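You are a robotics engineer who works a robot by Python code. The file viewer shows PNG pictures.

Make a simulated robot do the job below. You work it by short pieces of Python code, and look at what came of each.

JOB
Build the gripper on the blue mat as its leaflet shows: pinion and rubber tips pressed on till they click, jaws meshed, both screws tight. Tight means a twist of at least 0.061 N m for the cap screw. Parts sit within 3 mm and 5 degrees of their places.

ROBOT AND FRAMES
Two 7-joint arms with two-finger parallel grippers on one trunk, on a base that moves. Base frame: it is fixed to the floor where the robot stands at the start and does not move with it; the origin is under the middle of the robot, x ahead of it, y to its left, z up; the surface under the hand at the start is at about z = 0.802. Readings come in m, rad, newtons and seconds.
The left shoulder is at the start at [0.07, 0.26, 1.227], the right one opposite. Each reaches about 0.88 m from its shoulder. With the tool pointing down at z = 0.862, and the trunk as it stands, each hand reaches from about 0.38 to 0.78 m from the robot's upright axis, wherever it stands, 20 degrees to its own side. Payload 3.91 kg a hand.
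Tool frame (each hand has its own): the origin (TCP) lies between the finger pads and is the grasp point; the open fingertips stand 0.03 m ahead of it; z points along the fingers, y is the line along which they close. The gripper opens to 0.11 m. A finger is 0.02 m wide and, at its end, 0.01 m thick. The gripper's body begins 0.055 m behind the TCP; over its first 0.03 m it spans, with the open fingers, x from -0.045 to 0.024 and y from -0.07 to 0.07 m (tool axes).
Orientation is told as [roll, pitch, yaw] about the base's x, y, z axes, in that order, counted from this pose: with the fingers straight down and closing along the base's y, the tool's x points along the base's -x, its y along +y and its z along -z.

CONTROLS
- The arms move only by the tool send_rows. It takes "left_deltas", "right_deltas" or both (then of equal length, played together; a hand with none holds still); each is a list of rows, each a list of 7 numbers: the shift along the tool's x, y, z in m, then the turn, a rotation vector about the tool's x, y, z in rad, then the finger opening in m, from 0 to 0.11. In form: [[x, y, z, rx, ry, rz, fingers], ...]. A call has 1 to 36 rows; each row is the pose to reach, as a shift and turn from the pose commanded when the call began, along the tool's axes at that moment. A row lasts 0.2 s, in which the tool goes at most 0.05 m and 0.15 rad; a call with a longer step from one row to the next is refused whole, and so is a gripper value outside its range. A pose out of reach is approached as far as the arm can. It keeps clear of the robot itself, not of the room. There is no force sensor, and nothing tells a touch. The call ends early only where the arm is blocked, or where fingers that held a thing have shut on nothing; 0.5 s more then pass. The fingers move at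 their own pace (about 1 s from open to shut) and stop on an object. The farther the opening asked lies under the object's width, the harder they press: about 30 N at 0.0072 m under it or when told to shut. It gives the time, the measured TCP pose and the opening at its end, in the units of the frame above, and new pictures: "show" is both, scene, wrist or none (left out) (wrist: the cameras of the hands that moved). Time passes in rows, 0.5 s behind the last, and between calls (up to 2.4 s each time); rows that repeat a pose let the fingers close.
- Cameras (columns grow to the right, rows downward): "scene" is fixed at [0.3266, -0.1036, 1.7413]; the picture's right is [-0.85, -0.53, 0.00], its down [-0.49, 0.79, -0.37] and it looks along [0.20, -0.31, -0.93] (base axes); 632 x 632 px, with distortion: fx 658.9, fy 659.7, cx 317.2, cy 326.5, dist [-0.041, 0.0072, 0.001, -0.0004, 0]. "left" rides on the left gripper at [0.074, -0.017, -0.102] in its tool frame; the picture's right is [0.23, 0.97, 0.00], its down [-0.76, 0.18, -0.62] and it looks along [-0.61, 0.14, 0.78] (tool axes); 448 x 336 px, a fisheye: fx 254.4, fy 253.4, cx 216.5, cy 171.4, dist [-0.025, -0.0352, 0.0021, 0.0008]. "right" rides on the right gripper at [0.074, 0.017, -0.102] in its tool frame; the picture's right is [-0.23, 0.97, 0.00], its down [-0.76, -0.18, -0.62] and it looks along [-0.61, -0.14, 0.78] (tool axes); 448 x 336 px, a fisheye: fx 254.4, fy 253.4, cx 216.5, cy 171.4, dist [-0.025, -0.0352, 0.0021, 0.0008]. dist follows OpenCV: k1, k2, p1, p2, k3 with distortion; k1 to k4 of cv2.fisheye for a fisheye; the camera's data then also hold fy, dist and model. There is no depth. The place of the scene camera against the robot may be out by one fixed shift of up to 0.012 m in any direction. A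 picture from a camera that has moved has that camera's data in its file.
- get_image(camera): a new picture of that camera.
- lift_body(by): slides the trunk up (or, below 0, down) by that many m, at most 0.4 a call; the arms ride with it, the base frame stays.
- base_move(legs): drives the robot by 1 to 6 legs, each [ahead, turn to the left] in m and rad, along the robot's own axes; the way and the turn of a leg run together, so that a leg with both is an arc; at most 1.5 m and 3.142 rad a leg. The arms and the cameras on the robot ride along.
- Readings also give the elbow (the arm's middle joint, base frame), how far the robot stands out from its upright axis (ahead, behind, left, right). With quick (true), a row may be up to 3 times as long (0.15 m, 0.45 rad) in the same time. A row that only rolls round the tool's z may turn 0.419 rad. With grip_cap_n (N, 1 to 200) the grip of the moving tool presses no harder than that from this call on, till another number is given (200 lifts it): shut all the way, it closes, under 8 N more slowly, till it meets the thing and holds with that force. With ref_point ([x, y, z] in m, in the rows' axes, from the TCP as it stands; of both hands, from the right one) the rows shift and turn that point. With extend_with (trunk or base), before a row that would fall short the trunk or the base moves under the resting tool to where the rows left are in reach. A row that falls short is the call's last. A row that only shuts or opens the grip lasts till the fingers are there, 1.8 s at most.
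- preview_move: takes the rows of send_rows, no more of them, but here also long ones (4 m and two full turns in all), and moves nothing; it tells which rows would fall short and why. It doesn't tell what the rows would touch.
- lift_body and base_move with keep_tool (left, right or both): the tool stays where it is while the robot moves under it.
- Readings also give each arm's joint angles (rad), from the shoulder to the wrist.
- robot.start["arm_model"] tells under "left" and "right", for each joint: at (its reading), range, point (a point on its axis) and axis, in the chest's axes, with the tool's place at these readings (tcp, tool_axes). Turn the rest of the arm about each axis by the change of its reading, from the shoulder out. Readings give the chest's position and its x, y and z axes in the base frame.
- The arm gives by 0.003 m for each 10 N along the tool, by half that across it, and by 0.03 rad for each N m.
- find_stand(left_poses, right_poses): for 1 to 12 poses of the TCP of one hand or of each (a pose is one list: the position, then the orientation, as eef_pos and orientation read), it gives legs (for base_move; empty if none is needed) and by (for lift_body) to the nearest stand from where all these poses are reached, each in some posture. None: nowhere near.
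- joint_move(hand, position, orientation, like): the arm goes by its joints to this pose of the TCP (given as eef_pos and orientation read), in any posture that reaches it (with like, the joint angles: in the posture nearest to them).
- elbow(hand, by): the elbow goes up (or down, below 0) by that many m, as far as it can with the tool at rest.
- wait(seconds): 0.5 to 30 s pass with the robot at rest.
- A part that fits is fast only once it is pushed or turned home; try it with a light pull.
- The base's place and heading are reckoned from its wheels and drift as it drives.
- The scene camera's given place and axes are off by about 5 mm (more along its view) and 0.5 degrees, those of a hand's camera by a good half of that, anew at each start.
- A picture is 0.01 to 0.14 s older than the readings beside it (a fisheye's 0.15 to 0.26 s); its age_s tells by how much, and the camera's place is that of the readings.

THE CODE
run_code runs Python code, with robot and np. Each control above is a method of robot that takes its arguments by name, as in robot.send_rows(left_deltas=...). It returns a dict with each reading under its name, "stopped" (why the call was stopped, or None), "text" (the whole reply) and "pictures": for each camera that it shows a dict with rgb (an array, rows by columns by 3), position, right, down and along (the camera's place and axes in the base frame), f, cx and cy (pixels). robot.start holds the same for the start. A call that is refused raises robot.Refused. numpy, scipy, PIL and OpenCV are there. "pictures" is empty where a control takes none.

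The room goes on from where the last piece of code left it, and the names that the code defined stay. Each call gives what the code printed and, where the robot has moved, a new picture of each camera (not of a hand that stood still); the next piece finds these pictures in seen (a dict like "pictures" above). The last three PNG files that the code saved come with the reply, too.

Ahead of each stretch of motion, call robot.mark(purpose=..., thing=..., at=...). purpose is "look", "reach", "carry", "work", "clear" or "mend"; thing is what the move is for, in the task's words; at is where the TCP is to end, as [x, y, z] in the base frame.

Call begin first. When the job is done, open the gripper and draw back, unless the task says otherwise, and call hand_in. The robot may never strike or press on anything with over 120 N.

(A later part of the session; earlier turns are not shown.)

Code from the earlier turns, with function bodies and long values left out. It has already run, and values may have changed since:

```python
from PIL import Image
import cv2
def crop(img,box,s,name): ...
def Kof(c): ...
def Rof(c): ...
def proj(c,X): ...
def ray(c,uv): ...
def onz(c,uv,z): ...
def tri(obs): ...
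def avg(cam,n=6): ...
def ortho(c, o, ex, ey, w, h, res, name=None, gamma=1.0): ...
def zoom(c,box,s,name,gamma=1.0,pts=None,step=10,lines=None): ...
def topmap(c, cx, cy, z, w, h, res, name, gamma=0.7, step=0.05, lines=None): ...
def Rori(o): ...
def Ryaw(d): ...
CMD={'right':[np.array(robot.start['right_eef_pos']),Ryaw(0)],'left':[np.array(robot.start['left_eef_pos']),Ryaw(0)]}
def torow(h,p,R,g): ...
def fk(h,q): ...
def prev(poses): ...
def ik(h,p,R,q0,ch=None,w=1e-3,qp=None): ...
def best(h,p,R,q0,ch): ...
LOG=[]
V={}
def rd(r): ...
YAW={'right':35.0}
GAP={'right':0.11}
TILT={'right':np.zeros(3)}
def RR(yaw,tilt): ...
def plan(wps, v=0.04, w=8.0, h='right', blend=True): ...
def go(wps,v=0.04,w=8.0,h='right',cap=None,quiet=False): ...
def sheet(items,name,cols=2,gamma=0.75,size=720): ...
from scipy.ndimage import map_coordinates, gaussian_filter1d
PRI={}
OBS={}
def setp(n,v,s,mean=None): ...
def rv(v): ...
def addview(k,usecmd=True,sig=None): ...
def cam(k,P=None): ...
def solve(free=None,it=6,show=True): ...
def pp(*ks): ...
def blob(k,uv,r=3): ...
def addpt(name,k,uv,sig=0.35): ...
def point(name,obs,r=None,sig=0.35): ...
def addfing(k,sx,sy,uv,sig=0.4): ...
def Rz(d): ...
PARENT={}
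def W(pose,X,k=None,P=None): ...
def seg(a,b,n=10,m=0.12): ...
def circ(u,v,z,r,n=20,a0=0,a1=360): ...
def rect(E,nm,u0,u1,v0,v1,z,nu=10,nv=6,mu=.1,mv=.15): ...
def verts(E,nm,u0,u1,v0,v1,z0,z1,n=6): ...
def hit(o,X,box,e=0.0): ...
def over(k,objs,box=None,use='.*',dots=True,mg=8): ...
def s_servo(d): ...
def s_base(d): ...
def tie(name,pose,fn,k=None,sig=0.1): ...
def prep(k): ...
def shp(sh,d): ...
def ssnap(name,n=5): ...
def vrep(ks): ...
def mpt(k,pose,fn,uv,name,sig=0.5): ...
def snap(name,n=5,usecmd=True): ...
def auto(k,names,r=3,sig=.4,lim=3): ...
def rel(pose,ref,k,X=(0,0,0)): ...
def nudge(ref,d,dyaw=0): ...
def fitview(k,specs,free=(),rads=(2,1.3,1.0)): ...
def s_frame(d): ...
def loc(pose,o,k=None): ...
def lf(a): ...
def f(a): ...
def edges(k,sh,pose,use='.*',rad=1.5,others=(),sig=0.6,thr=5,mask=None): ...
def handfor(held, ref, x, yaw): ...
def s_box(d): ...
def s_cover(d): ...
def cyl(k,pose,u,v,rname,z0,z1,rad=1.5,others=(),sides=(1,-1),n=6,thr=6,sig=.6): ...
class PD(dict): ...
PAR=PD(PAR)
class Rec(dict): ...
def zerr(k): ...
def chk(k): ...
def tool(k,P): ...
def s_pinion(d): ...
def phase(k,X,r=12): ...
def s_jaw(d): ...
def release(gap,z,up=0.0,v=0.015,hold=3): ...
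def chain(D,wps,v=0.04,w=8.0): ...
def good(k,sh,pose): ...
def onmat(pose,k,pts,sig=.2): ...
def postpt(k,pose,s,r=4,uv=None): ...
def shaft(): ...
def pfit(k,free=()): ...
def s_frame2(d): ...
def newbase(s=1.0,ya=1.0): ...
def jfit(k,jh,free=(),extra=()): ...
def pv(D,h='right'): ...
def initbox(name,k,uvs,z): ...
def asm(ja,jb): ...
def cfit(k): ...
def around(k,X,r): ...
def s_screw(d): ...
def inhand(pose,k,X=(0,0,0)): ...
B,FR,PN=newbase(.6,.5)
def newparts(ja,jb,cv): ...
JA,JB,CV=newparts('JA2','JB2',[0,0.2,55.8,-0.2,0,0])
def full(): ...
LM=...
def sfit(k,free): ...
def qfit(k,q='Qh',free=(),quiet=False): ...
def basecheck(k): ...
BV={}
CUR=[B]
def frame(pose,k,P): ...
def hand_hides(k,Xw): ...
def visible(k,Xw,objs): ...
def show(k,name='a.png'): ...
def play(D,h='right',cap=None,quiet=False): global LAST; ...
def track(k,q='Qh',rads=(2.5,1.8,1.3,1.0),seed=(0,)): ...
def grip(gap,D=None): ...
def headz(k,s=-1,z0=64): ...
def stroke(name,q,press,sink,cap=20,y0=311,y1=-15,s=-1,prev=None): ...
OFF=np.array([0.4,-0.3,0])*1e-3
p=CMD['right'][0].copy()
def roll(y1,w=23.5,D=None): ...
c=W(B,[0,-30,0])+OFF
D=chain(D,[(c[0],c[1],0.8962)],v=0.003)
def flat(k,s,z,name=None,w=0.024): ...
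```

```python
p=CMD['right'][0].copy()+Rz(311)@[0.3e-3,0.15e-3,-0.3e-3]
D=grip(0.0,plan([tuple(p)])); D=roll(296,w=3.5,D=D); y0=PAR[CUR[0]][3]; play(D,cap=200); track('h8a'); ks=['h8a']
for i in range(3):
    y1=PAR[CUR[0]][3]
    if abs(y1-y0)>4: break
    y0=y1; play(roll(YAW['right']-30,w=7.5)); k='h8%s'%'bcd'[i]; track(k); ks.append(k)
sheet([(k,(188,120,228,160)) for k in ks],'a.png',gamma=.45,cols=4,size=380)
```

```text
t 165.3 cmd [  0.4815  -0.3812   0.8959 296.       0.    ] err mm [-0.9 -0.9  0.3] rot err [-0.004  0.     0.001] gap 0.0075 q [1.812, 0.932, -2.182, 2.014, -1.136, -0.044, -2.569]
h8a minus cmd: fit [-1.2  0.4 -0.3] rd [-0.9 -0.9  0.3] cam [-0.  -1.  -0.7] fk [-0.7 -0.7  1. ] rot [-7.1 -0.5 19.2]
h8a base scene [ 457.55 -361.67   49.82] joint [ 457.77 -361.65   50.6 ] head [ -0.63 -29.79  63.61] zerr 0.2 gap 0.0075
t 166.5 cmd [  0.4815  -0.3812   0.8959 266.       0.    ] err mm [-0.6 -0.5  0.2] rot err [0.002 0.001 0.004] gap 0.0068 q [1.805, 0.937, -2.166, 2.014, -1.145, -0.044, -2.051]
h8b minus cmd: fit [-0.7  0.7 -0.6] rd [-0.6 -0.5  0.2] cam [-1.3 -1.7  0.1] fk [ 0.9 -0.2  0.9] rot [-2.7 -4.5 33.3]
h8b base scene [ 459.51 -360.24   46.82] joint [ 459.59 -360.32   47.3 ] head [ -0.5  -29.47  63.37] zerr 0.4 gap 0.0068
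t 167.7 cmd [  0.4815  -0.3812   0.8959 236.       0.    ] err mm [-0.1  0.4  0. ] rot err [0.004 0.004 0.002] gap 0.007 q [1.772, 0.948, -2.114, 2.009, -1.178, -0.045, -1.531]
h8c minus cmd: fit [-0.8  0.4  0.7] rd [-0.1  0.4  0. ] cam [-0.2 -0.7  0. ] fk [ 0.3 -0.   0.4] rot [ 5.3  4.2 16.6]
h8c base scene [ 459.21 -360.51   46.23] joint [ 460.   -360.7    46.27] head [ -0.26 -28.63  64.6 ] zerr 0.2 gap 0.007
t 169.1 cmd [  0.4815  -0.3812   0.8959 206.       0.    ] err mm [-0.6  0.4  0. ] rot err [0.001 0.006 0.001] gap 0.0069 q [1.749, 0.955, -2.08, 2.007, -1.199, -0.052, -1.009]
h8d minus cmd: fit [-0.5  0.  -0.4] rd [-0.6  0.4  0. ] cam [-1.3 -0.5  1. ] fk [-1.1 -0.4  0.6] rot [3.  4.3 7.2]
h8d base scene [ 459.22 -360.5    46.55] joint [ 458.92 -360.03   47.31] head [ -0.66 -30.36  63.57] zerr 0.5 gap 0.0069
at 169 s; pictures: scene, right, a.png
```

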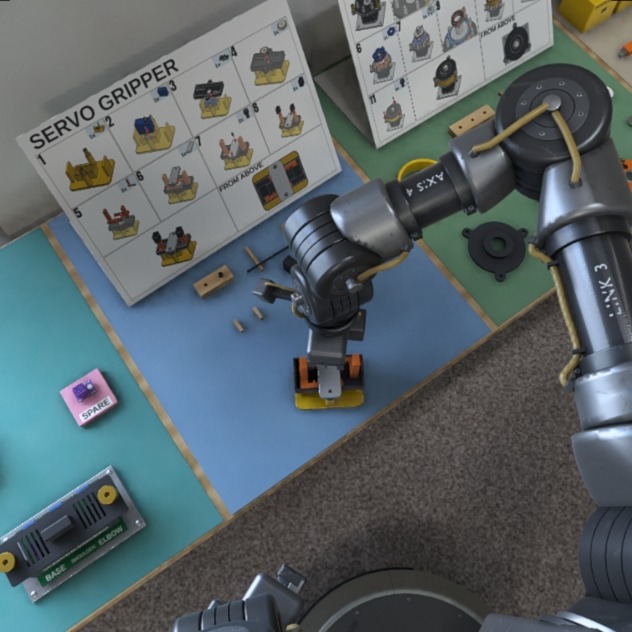

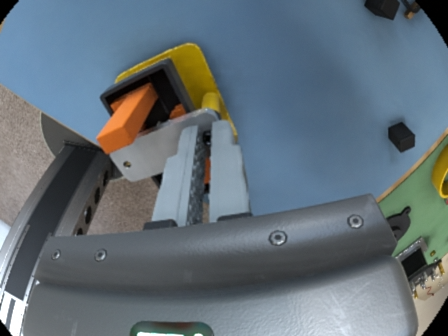

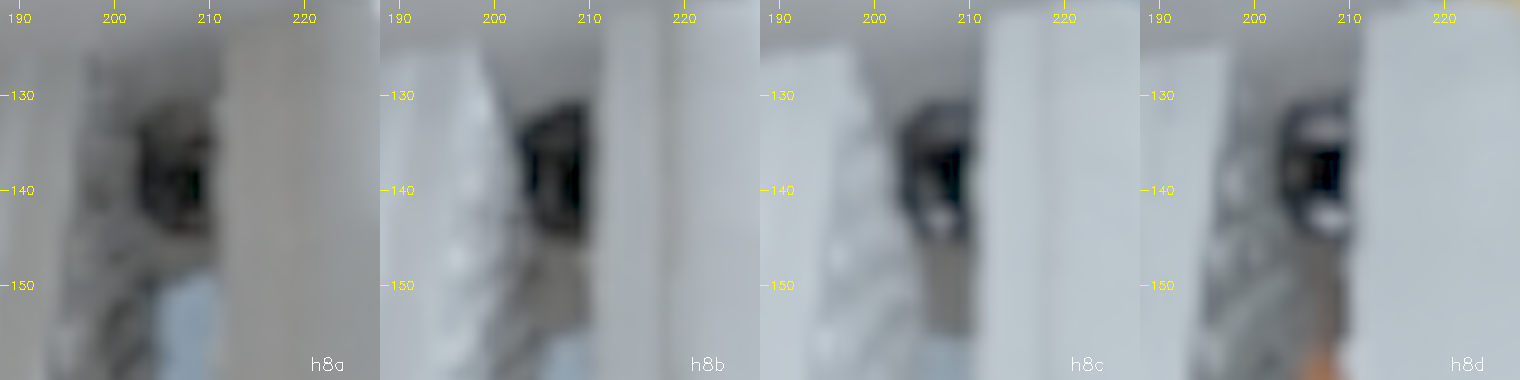

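```python
def yawsearch(s,n,post):
    c=cam(s); a=np.asarray(V[s]['rgb'],float); Yl=((a[...,0]+a[...,1])/2-a[...,2]>25)&(a[...,1]>0.72*a[...,0]); Yl=cv2.GaussianBlur(Yl.astype(np.float32),(0,0),0.8)
    b=PAR[n].copy(); piv=b[:2]+(Rz(b[3])@[0,post*30,0])[:2]; best=(-1e9,None)
    Xi=np.vstack([seg((-42,36,4),(42,36,4),30,0),seg((48,28,4),(48,33,4),4,0),seg((-48,28,4),(-48,33,4),4,0)]); Xo=np.vstack([seg((-42,42,4),(42,42,4),30,0),seg((54,28,4),(54,33,4),4,0),seg((-54,28,4),(-54,33,4),4,0)])
    for d in np.arange(-35,10,0.5):
        PAR[n][3]=b[3]+d; PAR[n][:2]=piv-(Rz(b[3]+d)@[0,post*30,0])[:2]
        ui=proj(c,W(B,Xi,s)); uo=proj(c,W(B,Xo,s)); sc=map_coordinates(Yl,[ui[:,1],ui[:,0]],order=1).sum()-map_coordinates(Yl,[uo[:,1],uo[:,0]],order=1).sum()
        if sc>best[0]: best=(sc,PAR[n].copy())
    PAR[n][:]=best[1]; PRI[n][0][:]=best[1]
POST=[-1]
def track(k,q='Qh',rads=(2.5,1.8,1.3,1.0)):
    if k not in V: snap(k)
    PRI['v_'+k][1][5]=30
    s='S_'+k
    if s not in V: ssnap(s)
    V[s]['tv']=k; n='B_'+k; setp(n,PAR[CUR[0]],[1,1,1e-4,2,1e-4,1e-4]); BV[k]=BV[s]=n; CUR[0]=n
    for key in [x for x in OBS if isinstance(x,tuple) and x[0]=='e' and x[1] in (k,s)]: OBS.pop(key)
    PAR['v_'+k][:]=0; yawsearch(s,n,POST[0])
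    for rad in rads:
        fitview(s,[('base',B,'plt.*',dict(sig=.7)),('frame',FR,'top.*',dict(sig=1.2,thr=12)),('jaw',JA,'top.*',dict(sig=.8)),('jaw',JB,'top.*',dict(sig=.8)),('cover',CV,'top.*',dict(sig=.8))],[n],rads=(rad,))
    b0=PAR[n].copy()
    fitview(k,full()+LM,[],rads=(4,3,2)); fitview(k,full()+LM,[n],rads=rads[1:])
    vrep([k]); print(k,'base scene',b0[[0,1,3]].round(2),'joint',PAR[n][[0,1,3]].round(2),'head',rel(q,B,k)[0],'zerr',round(zerr(k),1),'gap',V[k]['rd']['g'])
    return rel(q,B,k)[0]
CUR[0]='B_h7b'
for k in ('h8a','h8b','h8c','h8d'): track(k)
show('h8d'); sheet([('S_'+k,(280,325,385,430)) for k in ('h8a','h8b','h8c','h8d')],'b.png',cols=4,size=380)
```

```text
h8a minus cmd: fit [-1.1  0.4 -0.3] rd [-0.9 -0.9  0.3] cam [-0.  -1.  -0.7] fk [-0.7 -0.7  1. ] rot [-6.9 -0.4 19. ]
h8a base scene [ 457.56 -361.66   49.76] joint [ 457.78 -361.63   50.56] head [ -0.61 -29.79  63.61] zerr 0.2 gap 0.0075
h8b minus cmd: fit [-0.7  0.7 -0.6] rd [-0.6 -0.5  0.2] cam [-1.3 -1.7  0.1] fk [ 0.9 -0.2  0.9] rot [-2.8 -4.4 32.9]
h8b base scene [ 459.52 -360.17   46.66] joint [ 459.62 -360.26   47.28] head [ -0.49 -29.47  63.38] zerr 0.4 gap 0.0068
h8c minus cmd: fit [-0.4  1.2 -0.8] rd [-0.1  0.4  0. ] cam [-0.2 -0.7  0. ] fk [ 0.3 -0.   0.4] rot [-3.1  1.8 13.1]
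h8c base scene [ 464.13 -355.7    35.07] joint [ 464.32 -355.81   35.69] head [ -0.65 -29.53  63.1 ] zerr 0.2 gap 0.007
h8d minus cmd: fit [-0.6  0.7 -0.5] rd [-0.6  0.4  0. ] cam [-1.3 -0.5  1. ] fk [-1.1 -0.4  0.6] rot [-0.8  4.7  7.6]
h8d base scene [ 464.13 -355.65   35.2 ] joint [ 464.2  -355.71   35.45] head [ -1.02 -29.8   63.41] zerr 0.5 gap 0.0069
at 169 s; pictures: a.png, b.png
```

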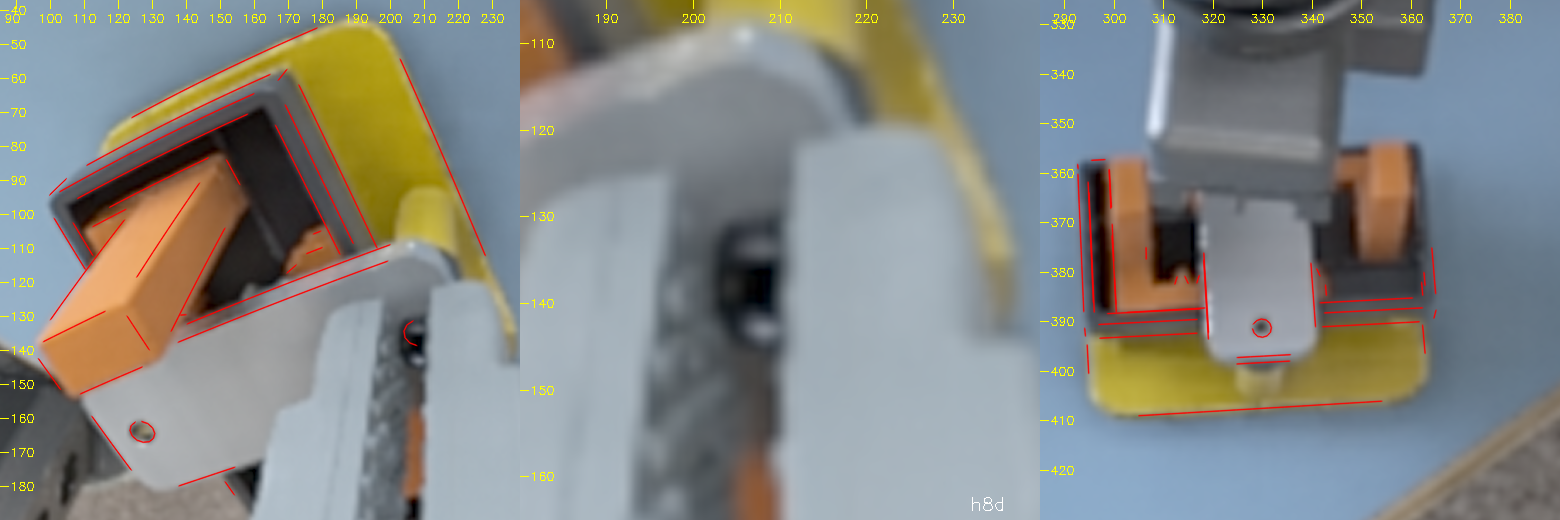

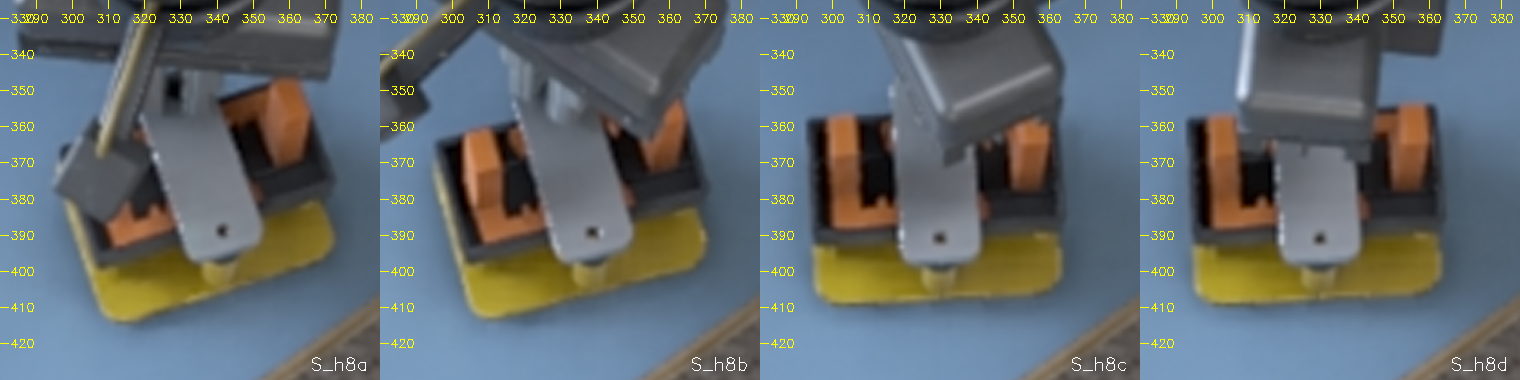

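```python
p=CMD['right'][0].copy(); yw=225.
setp('Q2',list(W('K0',[-14,0,0])[:2]*1e3)+[15.85,225,0,0],[.6,.6,.1,1e-4,1e-4,1e-4]); s2=W('Q2',[0,0,30.7])
D1=chain(grip(0.018),[(None,None,0.915)],v=0.008)
D=chain(D1,[(p[0]+0.03,p[1]-0.025,0.925,210),(s2[0]-0.02,s2[1],0.9,yw),(s2[0],s2[1],0.88,yw),(s2[0],s2[1],0.862,yw),(s2[0],s2[1],0.86,yw)],v=[0.02,0.04,0.02,0.008,0.002],w=8.4)
assert pv(D)
robot.mark(purpose='clear',thing='first screw',at=[p[0],p[1],0.915]); play(D1); track('i1'); headz('i1')
robot.mark(purpose='reach',thing='second screw',at=s2.tolist()); play(D[len(D1):]); snap('i2'); ssnap('S8')
fitview('i2',[('block','K0','.*',dict(sig=.8)),('screw','Q2','far|near',dict(thr=10)),('rest','R1','.*',dict(sig=1.2))],['Q2']); vrep(['i2']); pp('Q2'); n,res=good('i2','screw','Q2')
its=[('i1',(180,100,240,160)),over('i2',[('screw','Q2'),('block','K0')],use='far|near|top.*')]
if n>15 and res<.5:
    s2=W('Q2',[0,0,30.7]); e=np.array([0.0002,0.0002,0]); s2=s2+e
    go([(s2[0],s2[1],s2[2]+0.002),(s2[0],s2[1],s2[2])],v=[0.005,0.0015]); snap('i3')
    fitview('i3',[('block','K0','.*',dict(sig=.8)),('screw','Q2','far|near',dict(thr=10)),('rest','R1','.*',dict(sig=1.2))]); vrep(['i3']); n,res=good('i3','screw','Q2'); x=inhand('Q2','i3'); print(x,zerr('i3'))
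    its.append(over('i3',[('screw','Q2'),('block','K0')],box=(175,100,245,170),use='far|near|top.*'))
    if n>15 and res<.5 and abs(x[0])<1.2 and abs(x[1])<1.2 and x[2]>-31.5:
        go([(None,None,None,None,0.0)],cap=200); snap('i4'); its.append(('i4',(175,100,245,170)))
sheet(its,'a.png',gamma=.6)
```

```text
every row is in reach
t 170.6 cmd [  0.4815  -0.3812   0.915  206.       0.018 ] err mm [-0.7  0.6 -0.2] rot err [ 0.002  0.004 -0.   ] gap 0.0179 q [1.791, 0.963, -2.063, 2.028, -1.237, -0.017, -0.995]
i1 minus cmd: fit [-0.3  0.5 -1.2] rd [-0.7  0.6 -0.2] cam [-0.4 -1.3  0.2] fk [-0.5 -0.1  0.9] rot [-1.4  4.  -1.7]
i1 base scene [ 464.29 -355.82   35.31] joint [ 464.39 -355.78   35.87] head [ -1.2  -29.91  81.85] zerr 0.3 gap 0.0179
i1 head underside at [  0.04 -29.99  64.31] in hand [ -1.21  -0.13 -48.03]
t 173.1 cmd [  0.697   -0.4128   0.86   225.       0.018 ] err mm [-1.1  0.5 -0.5] rot err [-0.005 -0.001 -0.004] gap 0.0179 q [1.569, 0.428, -2.243, 0.742, -1.079, 0.471, -1.916]
i2 minus cmd: fit [-0.1  0.   0.3] rd [-1.1  0.5 -0.5] cam [-0.6 -1.9  0.4] fk [-0.5 -0.8 -0. ] rot [-2.2 -0.9 -4.9]
Q2 [ 697.01 -412.54   15.85  225.      0.      0.  ] +- [0.2 0.2 0.1 0.  0.  0. ]
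('e', 'i2', 'screw', 'Q2') 22 0.14
t 174.4 cmd [  0.6972  -0.4123   0.848  225.       0.018 ] err mm [-0.4 -0.9 -0.7] rot err [-0.004 -0.002 -0.004] gap 0.0179 q [1.543, 0.417, -2.248, 0.716, -1.058, 0.476, -1.918]
i3 minus cmd: fit [-0.3 -0.3 -0.9] rd [-0.4 -0.9 -0.7] cam [-0.6 -2.2  0.4] fk [-0.4 -0.5 -0.2] rot [-2.2 -1.9 -5.1]
('e', 'i3', 'screw', 'Q2') 18 0.32
[ -0.16  -0.07 -29.78] -0.19495335507468958
t 175.2 cmd [  0.6972  -0.4123   0.848  225.       0.    ] err mm [-0.5 -0.9 -0.8] rot err [-0.003 -0.001 -0.004] gap 0.0071 q [1.543, 0.415, -2.25, 0.712, -1.059, 0.482, -1.92]
at 175 s; pictures: scene, right, a.png
```

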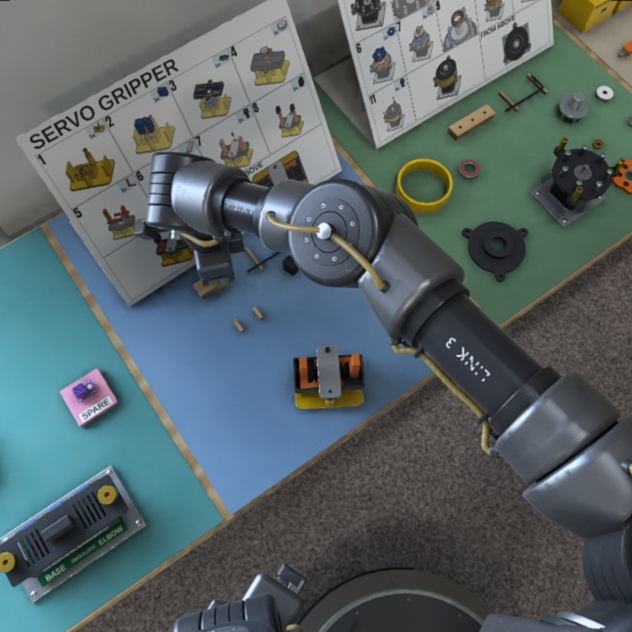

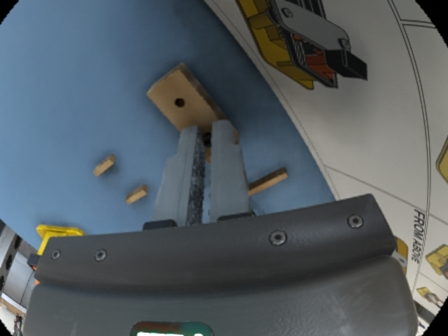

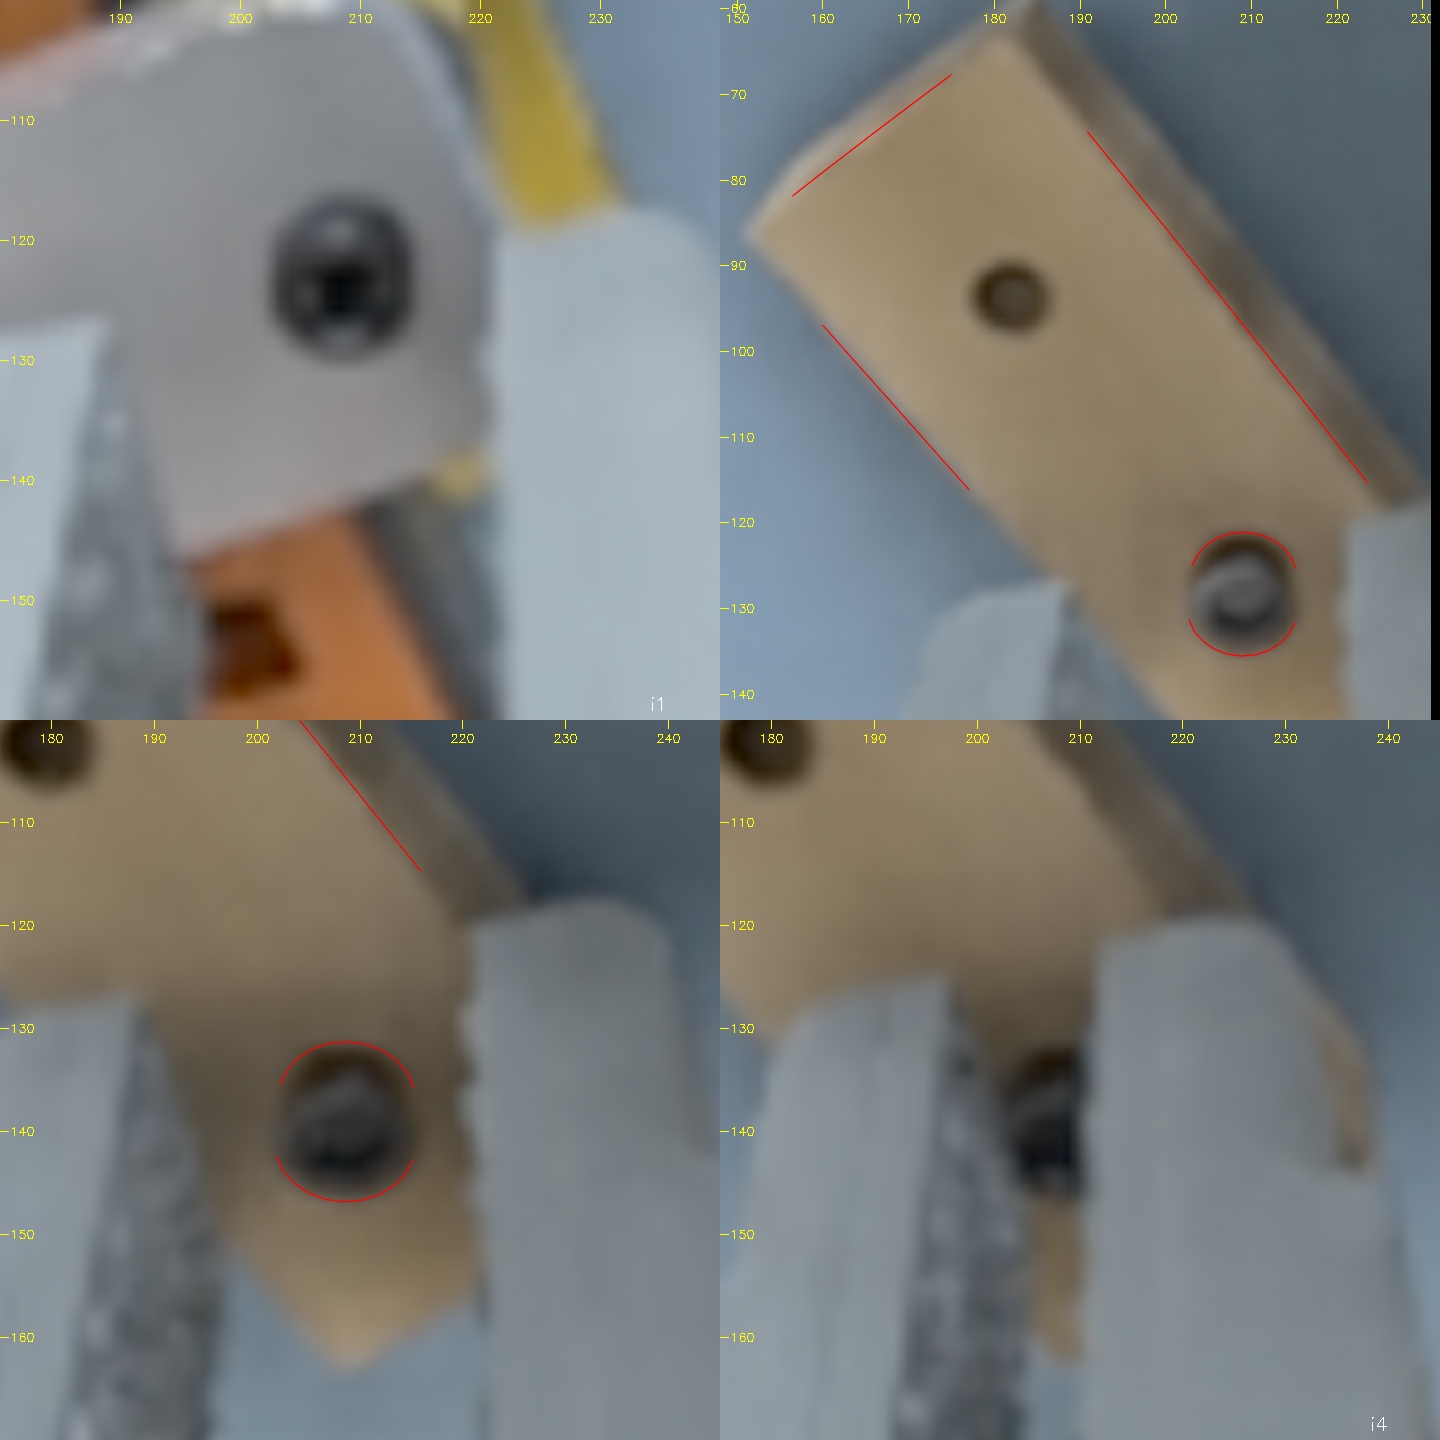

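```python
PARENT['Qg']='hand'; setp('Qg',[-0.1,0,-29.9,0,0,0],[.4,.2,.3,1e-4,1,3]); POST[0]=1
t=W(B,[0,30,62.5+16+29.9]); print(t)
robot.mark(purpose='carry',thing='second screw',at=W(B,[0,30,96]).tolist())
p=CMD['right'][0].copy()
D=plan([(p[0],p[1],p[2]+0.016),(p[0]-0.003,p[1]+0.001,p[2]+0.03),(p[0]-0.06,p[1]+0.02,0.935,240),(p[0]-0.15,p[1]+0.05,0.96,275),(t[0]+0.008,t[1]-0.002,0.958,316),(t[0],t[1],0.945,318),(t[0],t[1],t[2]+0.004,318),(t[0],t[1],t[2],318)],v=[0.005,0.014,0.035,0.035,0.035,0.015,0.012,0.002],w=8.4)
assert pv(D); play(D); track('i5','Qg')
JA,JB,CV0=JA,JB,CV
PARENT['CVn']=B; setp('CVn',PAR[CV],[.4,.4,.1,.4,1e-4,1e-4]); CV='CVn'
for k in ('i1','i5'):
    OBS.pop(('e',k,'cover',CV0),None); fitview(k,full()+LM,[CV,'B_'+k],rads=(1.5,1.0))
solve([CV,'v_i1','v_i5','B_i1','B_i5']); pp(CV)
PARENT['QA']=B; PARENT['QB']=B
setp('QA',[0,-30,63,np.degrees(V['i1']['rd']['o'][2])-PAR[CUR[0]][3],0,0],[.15,.15,3,1e-4,1e-4,1e-4])
for rad in (2,1.3): edges('i1','screw','QA','far|near',rad); solve(['QA'],show=False)
pp('QA')
x=qfit('i5','Qg'); print(rel(CV,B,None,[0,30,6.7]))
sheet([over('i5',[(s[0],s[1]) for s in full()]),over('i5',[('screw','Qg'),('cover',CV)],box=(180,95,240,155)),over('i1',[('screw','QA'),('cover',CV)],box=(170,90,240,160),use='far|near|top.*')],'a.png',gamma=.7,cols=3,size=520)
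```

```text
[ 0.4468 -0.3315  0.9099]
every row is in reach
t 179.9 cmd [  0.4468  -0.3315   0.9099 318.       0.    ] err mm [ 0.7 -1.  -0.6] rot err [ 0.002 -0.003 -0.001] gap 0.0071 q [1.836, 0.86, -2.175, 2.21, -1.143, -0.094, -2.704]
i5 minus cmd: fit [ 0.1 -0.7  0.6] rd [ 0.7 -1.  -0.6] cam [ 0.1 -1.1  0. ] fk [-0.2 -1.1  0.1] rot [-3.9 -3.3 -0.8]
i5 base scene [ 464.18 -355.93   35.37] joint [ 464.95 -357.24   35.76] head [-0.01 30.88 79.1 ] zerr -0.1 gap 0.0071
rms 0.44 n 498
CVn [ 0.14  0.6  55.87 -0.64  0.    0.  ] +- [0.11 0.12 0.09 0.21 0.   0.  ]
QA [   0.03  -29.91   64.39 -189.86    0.      0.  ] +- [0.14 0.11 0.36 0.   0.   0.  ]
i5 minus cmd: fit [ 0.  -0.7  0.6] rd [ 0.7 -1.  -0.6] cam [ 0.1 -1.1  0. ] fk [-0.2 -1.1  0.1] rot [-4.6 -2.8  0.3]
i5 head [ 0.06 30.93 79.14] tip [ 0.06 30.87 69.14] zerr -0.1 gap 0.0071
(array([ 0.47, 30.6 , 62.57]), array([-0.64,  0.  ,  0.  ]))
at 180 s; pictures: scene, right, a.png
```

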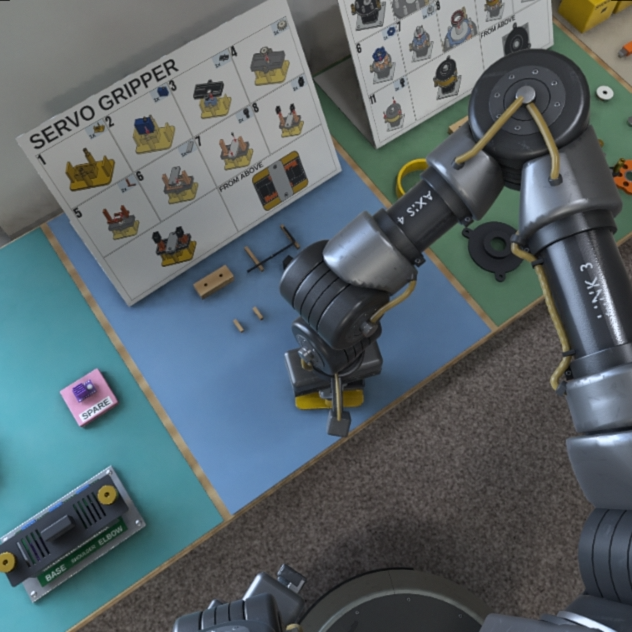

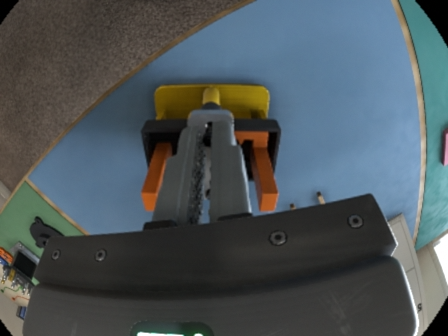

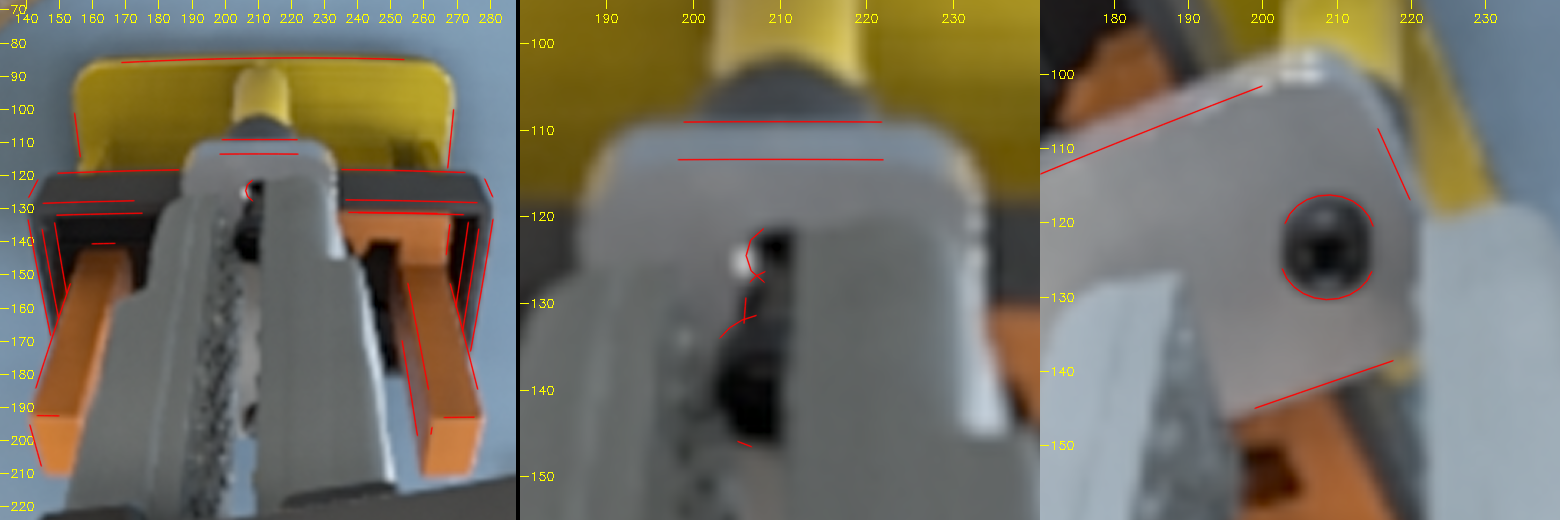

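```python
import inspect
print(PAR[CUR[0]], PAR['Qg'], PAR['Qh'])
show('i5')
```

```text
[ 464.917  -357.3359    0.       35.8465    0.        0.    ] [ -0.1   0.  -29.9   0.    0.    0. ] [  0.1   0.  -30.5   0.    0.    0. ]
at 180 s; pictures: a.png
```

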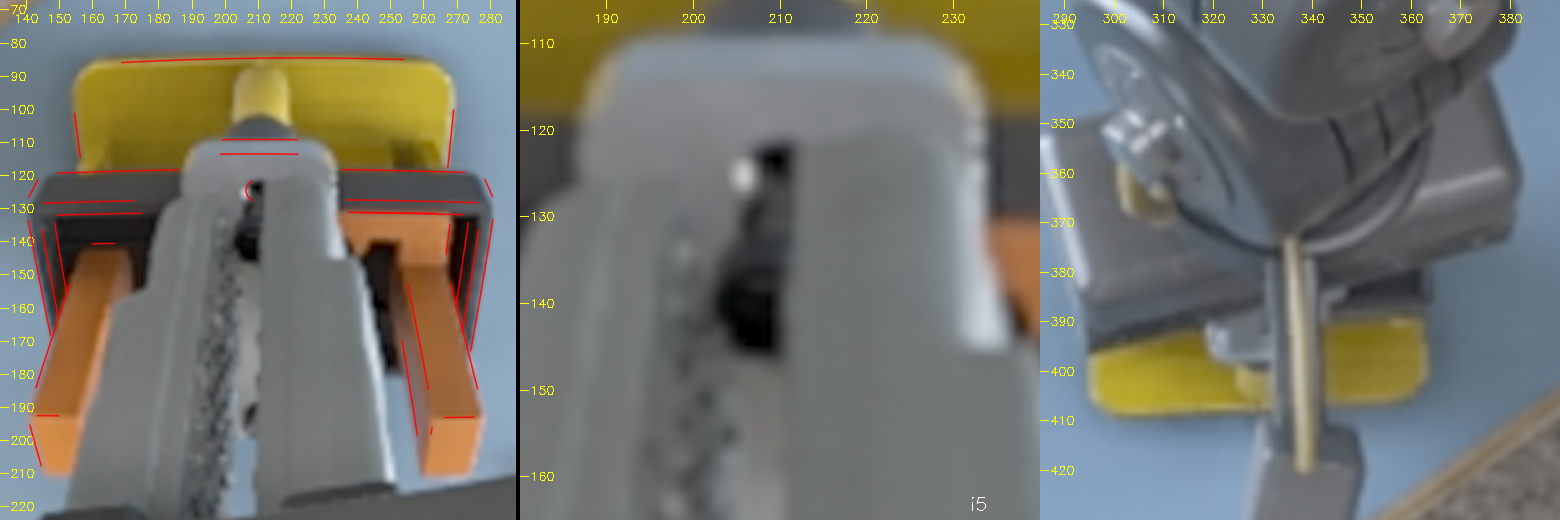

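```python
p=nudge(CUR[0],[0.1,-0.4,-5.6])
robot.mark(purpose='carry',thing='second screw',at=[p[0],p[1],0.897])
go([(p[0],p[1],p[2]+0.0005),p],v=[0.003,0.001])
snap('j1'); BV['j1']=CUR[0]; qfit('j1','Qg')
sheet([over('j1',[(s[0],s[1]) for s in full()]),('j1',(180,105,240,165))],'a.png',gamma=.6,size=600)
```

```text
t 181.2 cmd [  0.4471  -0.3317   0.9043 318.       0.    ] err mm [-1.6  0.7 -0.9] rot err [ 0.    -0.001 -0.001] gap 0.0071 q [1.82, 0.857, -2.176, 2.203, -1.136, -0.106, -2.707]
j1 minus cmd: fit [ 0.1 -0.4  0. ] rd [-1.6  0.7 -0.9] cam [ 1.  -0.3  0.3] fk [-0.5 -0.1  0.1] rot [-3.  -1.3 -3. ]
j1 head [ 0.39 30.79 72.91] tip [ 0.39 30.75 62.91] zerr -0.2 gap 0.0071
at 181 s; pictures: scene, right, a.png
```

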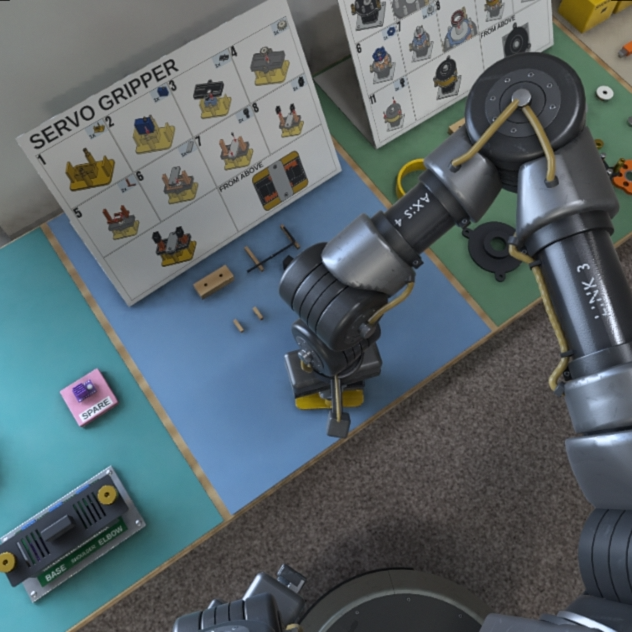

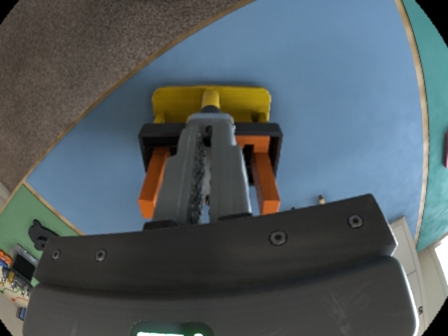

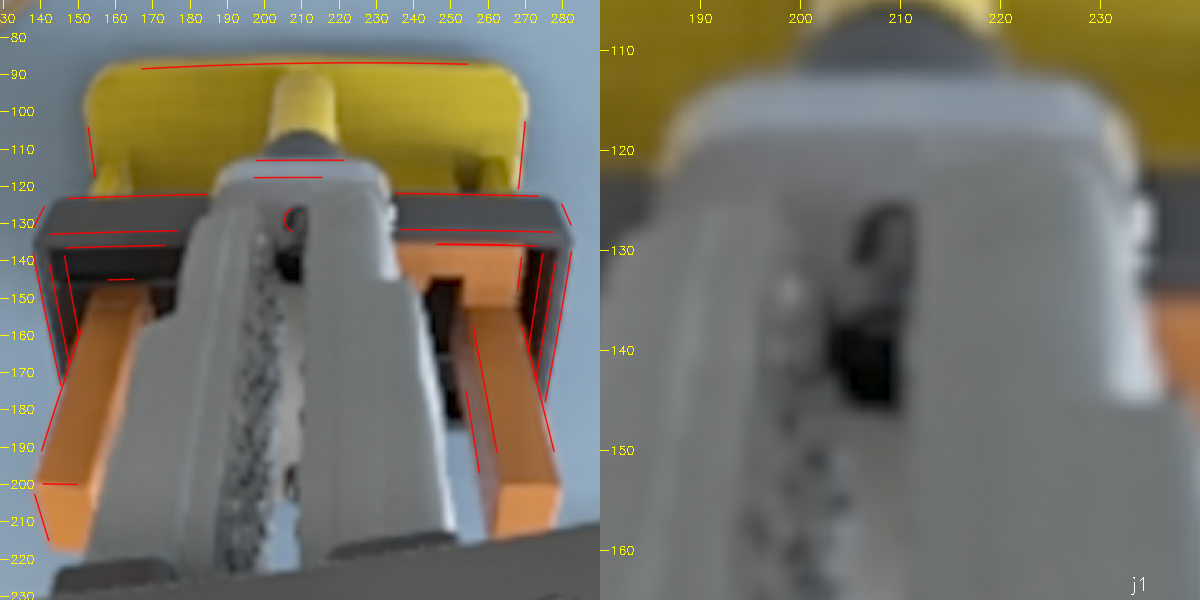

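```python
p=nudge(CUR[0],[0,-0.15,-3.0])
go([(p[0],p[1],p[2]+0.0004),p],v=[0.0015,0.001])
snap('j2'); BV['j2']=CUR[0]; qfit('j2','Qg')
sheet([over('j2',[(s[0],s[1]) for s in full()]),('j2',(180,105,240,165))],'a.png',gamma=.6,size=600)
```

```text
t 182.2 cmd [  0.4472  -0.3319   0.9013 318.       0.    ] err mm [-0.7 -0.8 -1.5] rot err [ 0.001  0.    -0.001] gap 0.0071 q [1.81, 0.859, -2.178, 2.196, -1.131, -0.112, -2.714]
j2 minus cmd: fit [-0.3 -0.4 -0.1] rd [-0.7 -0.8 -1.5] cam [ 0.   0.9 -0.3] fk [-0.8 -1.1 -0.8] rot [-2.1 -0.2 -0.8]
j2 head [ 0.02 30.97 69.76] tip [ 0.01 30.95 59.76] zerr -0.9 gap 0.0071
at 182 s; pictures: scene, right, a.png
```

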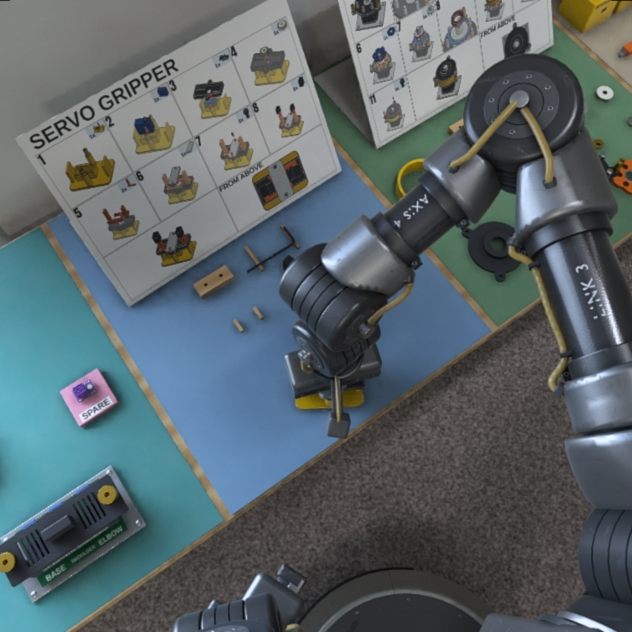

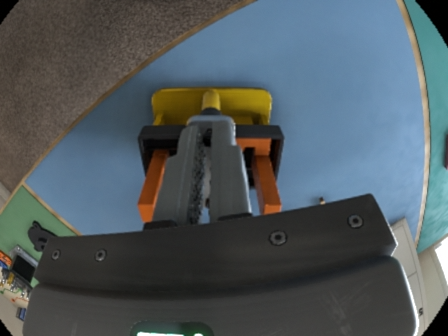

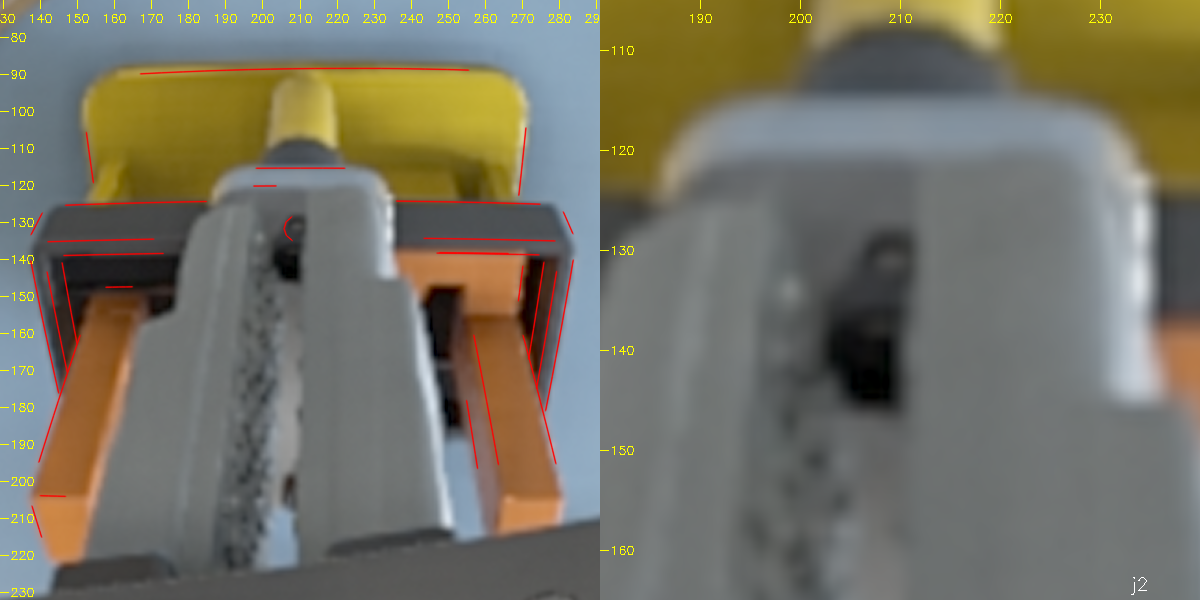

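```python
p=nudge(CUR[0],[0.1,-0.5,-4.7])
go([(p[0],p[1],p[2]+0.002),(p[0],p[1],p[2]+0.0003),p],v=[0.0015,0.001,0.001])
snap('j3'); BV['j3']=CUR[0]; qfit('j3','Qg')
sheet([over('j3',[(s[0],s[1]) for s in full()]),('j3',(180,105,240,165))],'a.png',gamma=.6,size=600)
```

```text
t 183.3 cmd [  0.4476  -0.3322   0.8966 318.       0.    ] err mm [0.1 0.7 2.1] rot err [ 0.003 -0.001 -0.001] gap 0.0071 q [1.803, 0.859, -2.178, 2.192, -1.127, -0.117, -2.719]
j3 minus cmd: fit [-0.9  0.3  1.7] rd [0.1 0.7 2.1] cam [-0.4  0.9  1.7] fk [-0.9  1.   2.3] rot [ 0.9  0.7 -2.2]
j3 head [ 0.12 31.44 66.9 ] tip [ 0.12 31.45 56.9 ] zerr 2.1 gap 0.0071
at 183 s; pictures: scene, a.png
```

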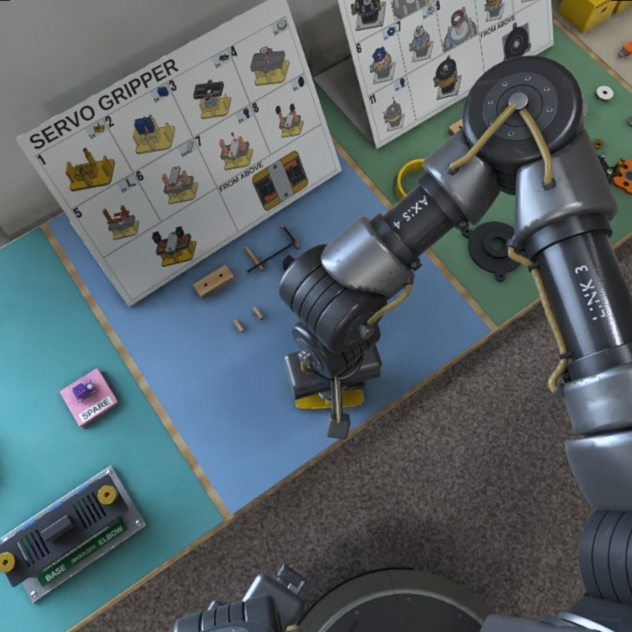

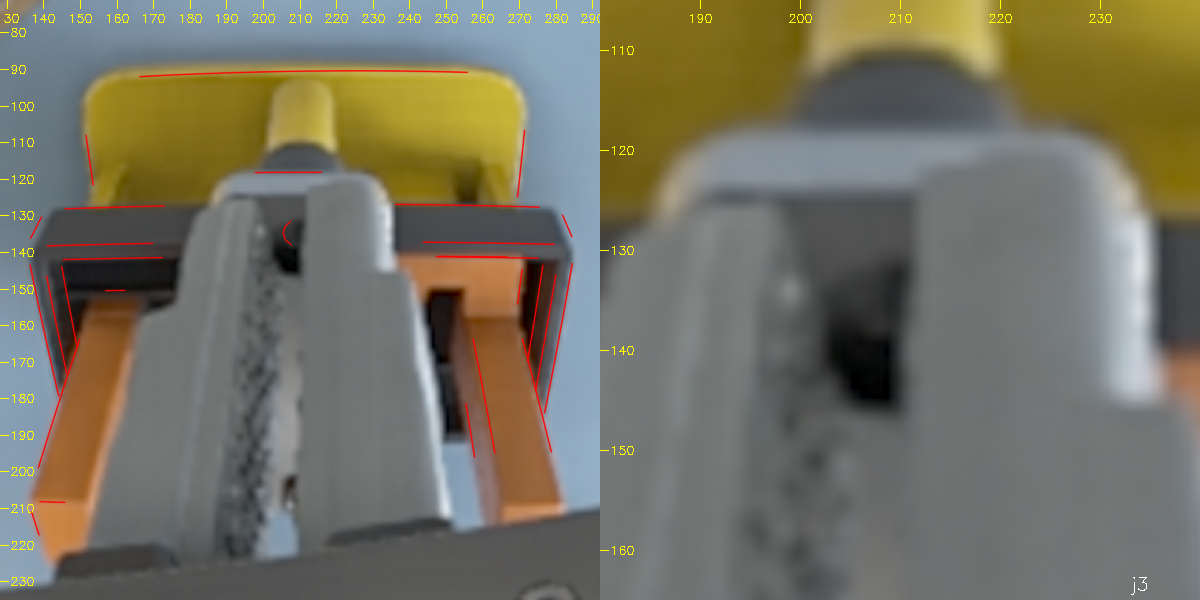

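```python
p=nudge(CUR[0],[0,0.4,0])
robot.mark(purpose='work',thing='second screw',at=[p[0],p[1],p[2]])
D=plan([(p[0],p[1],p[2],YAW['right']-8)],w=8.4); D=roll(-5,D=D)
print(pv(D))
```

```text
right hand would fall short: row 9, 10, 11, 12, 13, 14, 15, 16 (row 9: joint 3, 7 at its end (1 is at the shoulder); short by 0.002 m and 2.67 rad; another posture of the arm reaches the last pose; with extend_with the robot looks for a place from which the rows are in reach)
False
at 183 s; pictures: scene
```

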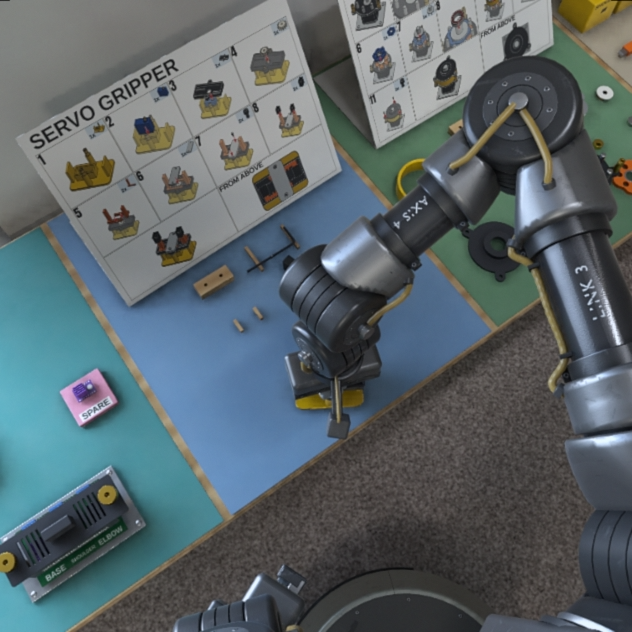

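```python
def rowsof(D,h='right'):
    rows=[]
    for s in D:
        row=torow(h,s[:3],RR(s[3],np.r_[s[5:7],0]),s[4])
        if not s[5:7].any() and not TILT[h].any(): row[3:6]=[0.,0.,float(-np.radians(s[3]-YAW[h]))]
        rows.append(row)
    return rows
print(np.array(rowsof(D)))
r=robot.preview_move(right_deltas=rowsof(D)); print(r['text'])
print([ (np.round(s[:5],4), r_['q'][6]) for s,r_ in LOG[-22:]])
```

```text
[[0.0004 0.0001 0.     0.     0.     0.1396 0.    ]
 [0.0004 0.0001 0.     0.     0.     0.5311 0.    ]
 [0.0004 0.0001 0.     0.     0.     0.9225 0.    ]
 [0.0004 0.0001 0.     0.     0.     1.314  0.    ]
 [0.0004 0.0001 0.     0.     0.     1.7054 0.    ]
 [0.0004 0.0001 0.     0.     0.     2.0969 0.    ]
 [0.0004 0.0001 0.     0.     0.     2.4883 0.    ]
 [0.0004 0.0001 0.     0.     0.     2.8798 0.    ]
 [0.0004 0.0001 0.     0.     0.     3.2712 0.    ]
 [0.0004 0.0001 0.     0.     0.     3.6627 0.    ]
 [0.0004 0.0001 0.     0.     0.     4.0542 0.    ]
 [0.0004 0.0001 0.     0.     0.     4.4456 0.    ]
 [0.0004 0.0001 0.     0.     0.     4.8371 0.    ]
 [0.0004 0.0001 0.     0.     0.     5.2285 0.    ]
 [0.0004 0.0001 0.     0.     0.     5.62   0.    ]
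 [0.0004 0.0001 0.     0.     0.     5.6374 0.    ]]
every row is in reach
[(array([  0.4796,  -0.3812,   0.8958, 311.    ,   0.016 ]), np.float64(-2.819)), (array([  0.4795,  -0.3815,   0.8924, 130.    ,   0.    ]), np.float64(0.304)), (array([  0.4795,  -0.3815,   0.8924, -15.    ,   0.    ]), np.float64(2.827)), (array([  0.4797,  -0.3815,   0.8953, -15.    ,   0.016 ]), np.float64(2.84)), (array([  0.4805,  -0.3813,   0.895 , 100.    ,   0.016 ]), np.float64(0.841)), (array([ 0.4805, -0.3813,  0.895 , 90.    ,  0.    ]), np.float64(1.009)), (array([ 0.4805, -0.3813,  0.8916,  2.    ,  0.    ]), np.float64(2.541)), (array([  0.4805,  -0.3813,   0.8948, -12.    ,   0.    ]), np.float64(2.784)), (array([  0.4812,  -0.381 ,   0.8962, -12.    ,   0.016 ]), np.float64(2.78)), (array([  0.4812,  -0.381 ,   0.8962, 311.    ,   0.016 ]), np.float64(-2.827)), (array([  0.4815,  -0.3812,   0.8959, 296.    ,   0.    ]), np.float64(-2.569)), (array([  0.4815,  -0.3812,   0.8959, 266.    ,   0.    ]), np.float64(-2.051)), (array([  0.4815,  -0.3812,   0.8959, 236.    ,   0.    ]), np.float64(-1.531)), (array([  0.4815,  -0.3812,   0.8959, 206.    ,   0.    ]), np.float64(-1.009)), (array([  0.4815,  -0.3812,   0.915 , 206.    ,   0.018 ]), np.float64(-0.995)), (array([  0.697 ,  -0.4128,   0.86  , 225.    ,   0.018 ]), np.float64(-1.916)), (array([  0.6972,  -0.4123,   0.848 , 225.    ,   0.018 ]), np.float64(-1.918)), (array([  0.6972,  -0.4123,   0.848 , 225.    ,   0.    ]), np.float64(-1.92)), (array([  0.4468,  -0.3315,   0.9099, 318.    ,   0.    ]), np.float64(-2.704)), (array([  0.4471,  -0.3317,   0.9043, 318.    ,   0.    ]), np.float64(-2.707)), (array([  0.4472,  -0.3319,   0.9013, 318.    ,   0.    ]), np.float64(-2.714)), (array([  0.4476,  -0.3322,   0.8966, 318.    ,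   0.    ]), np.float64(-2.719))]
at 183 s; pictures: scene
```

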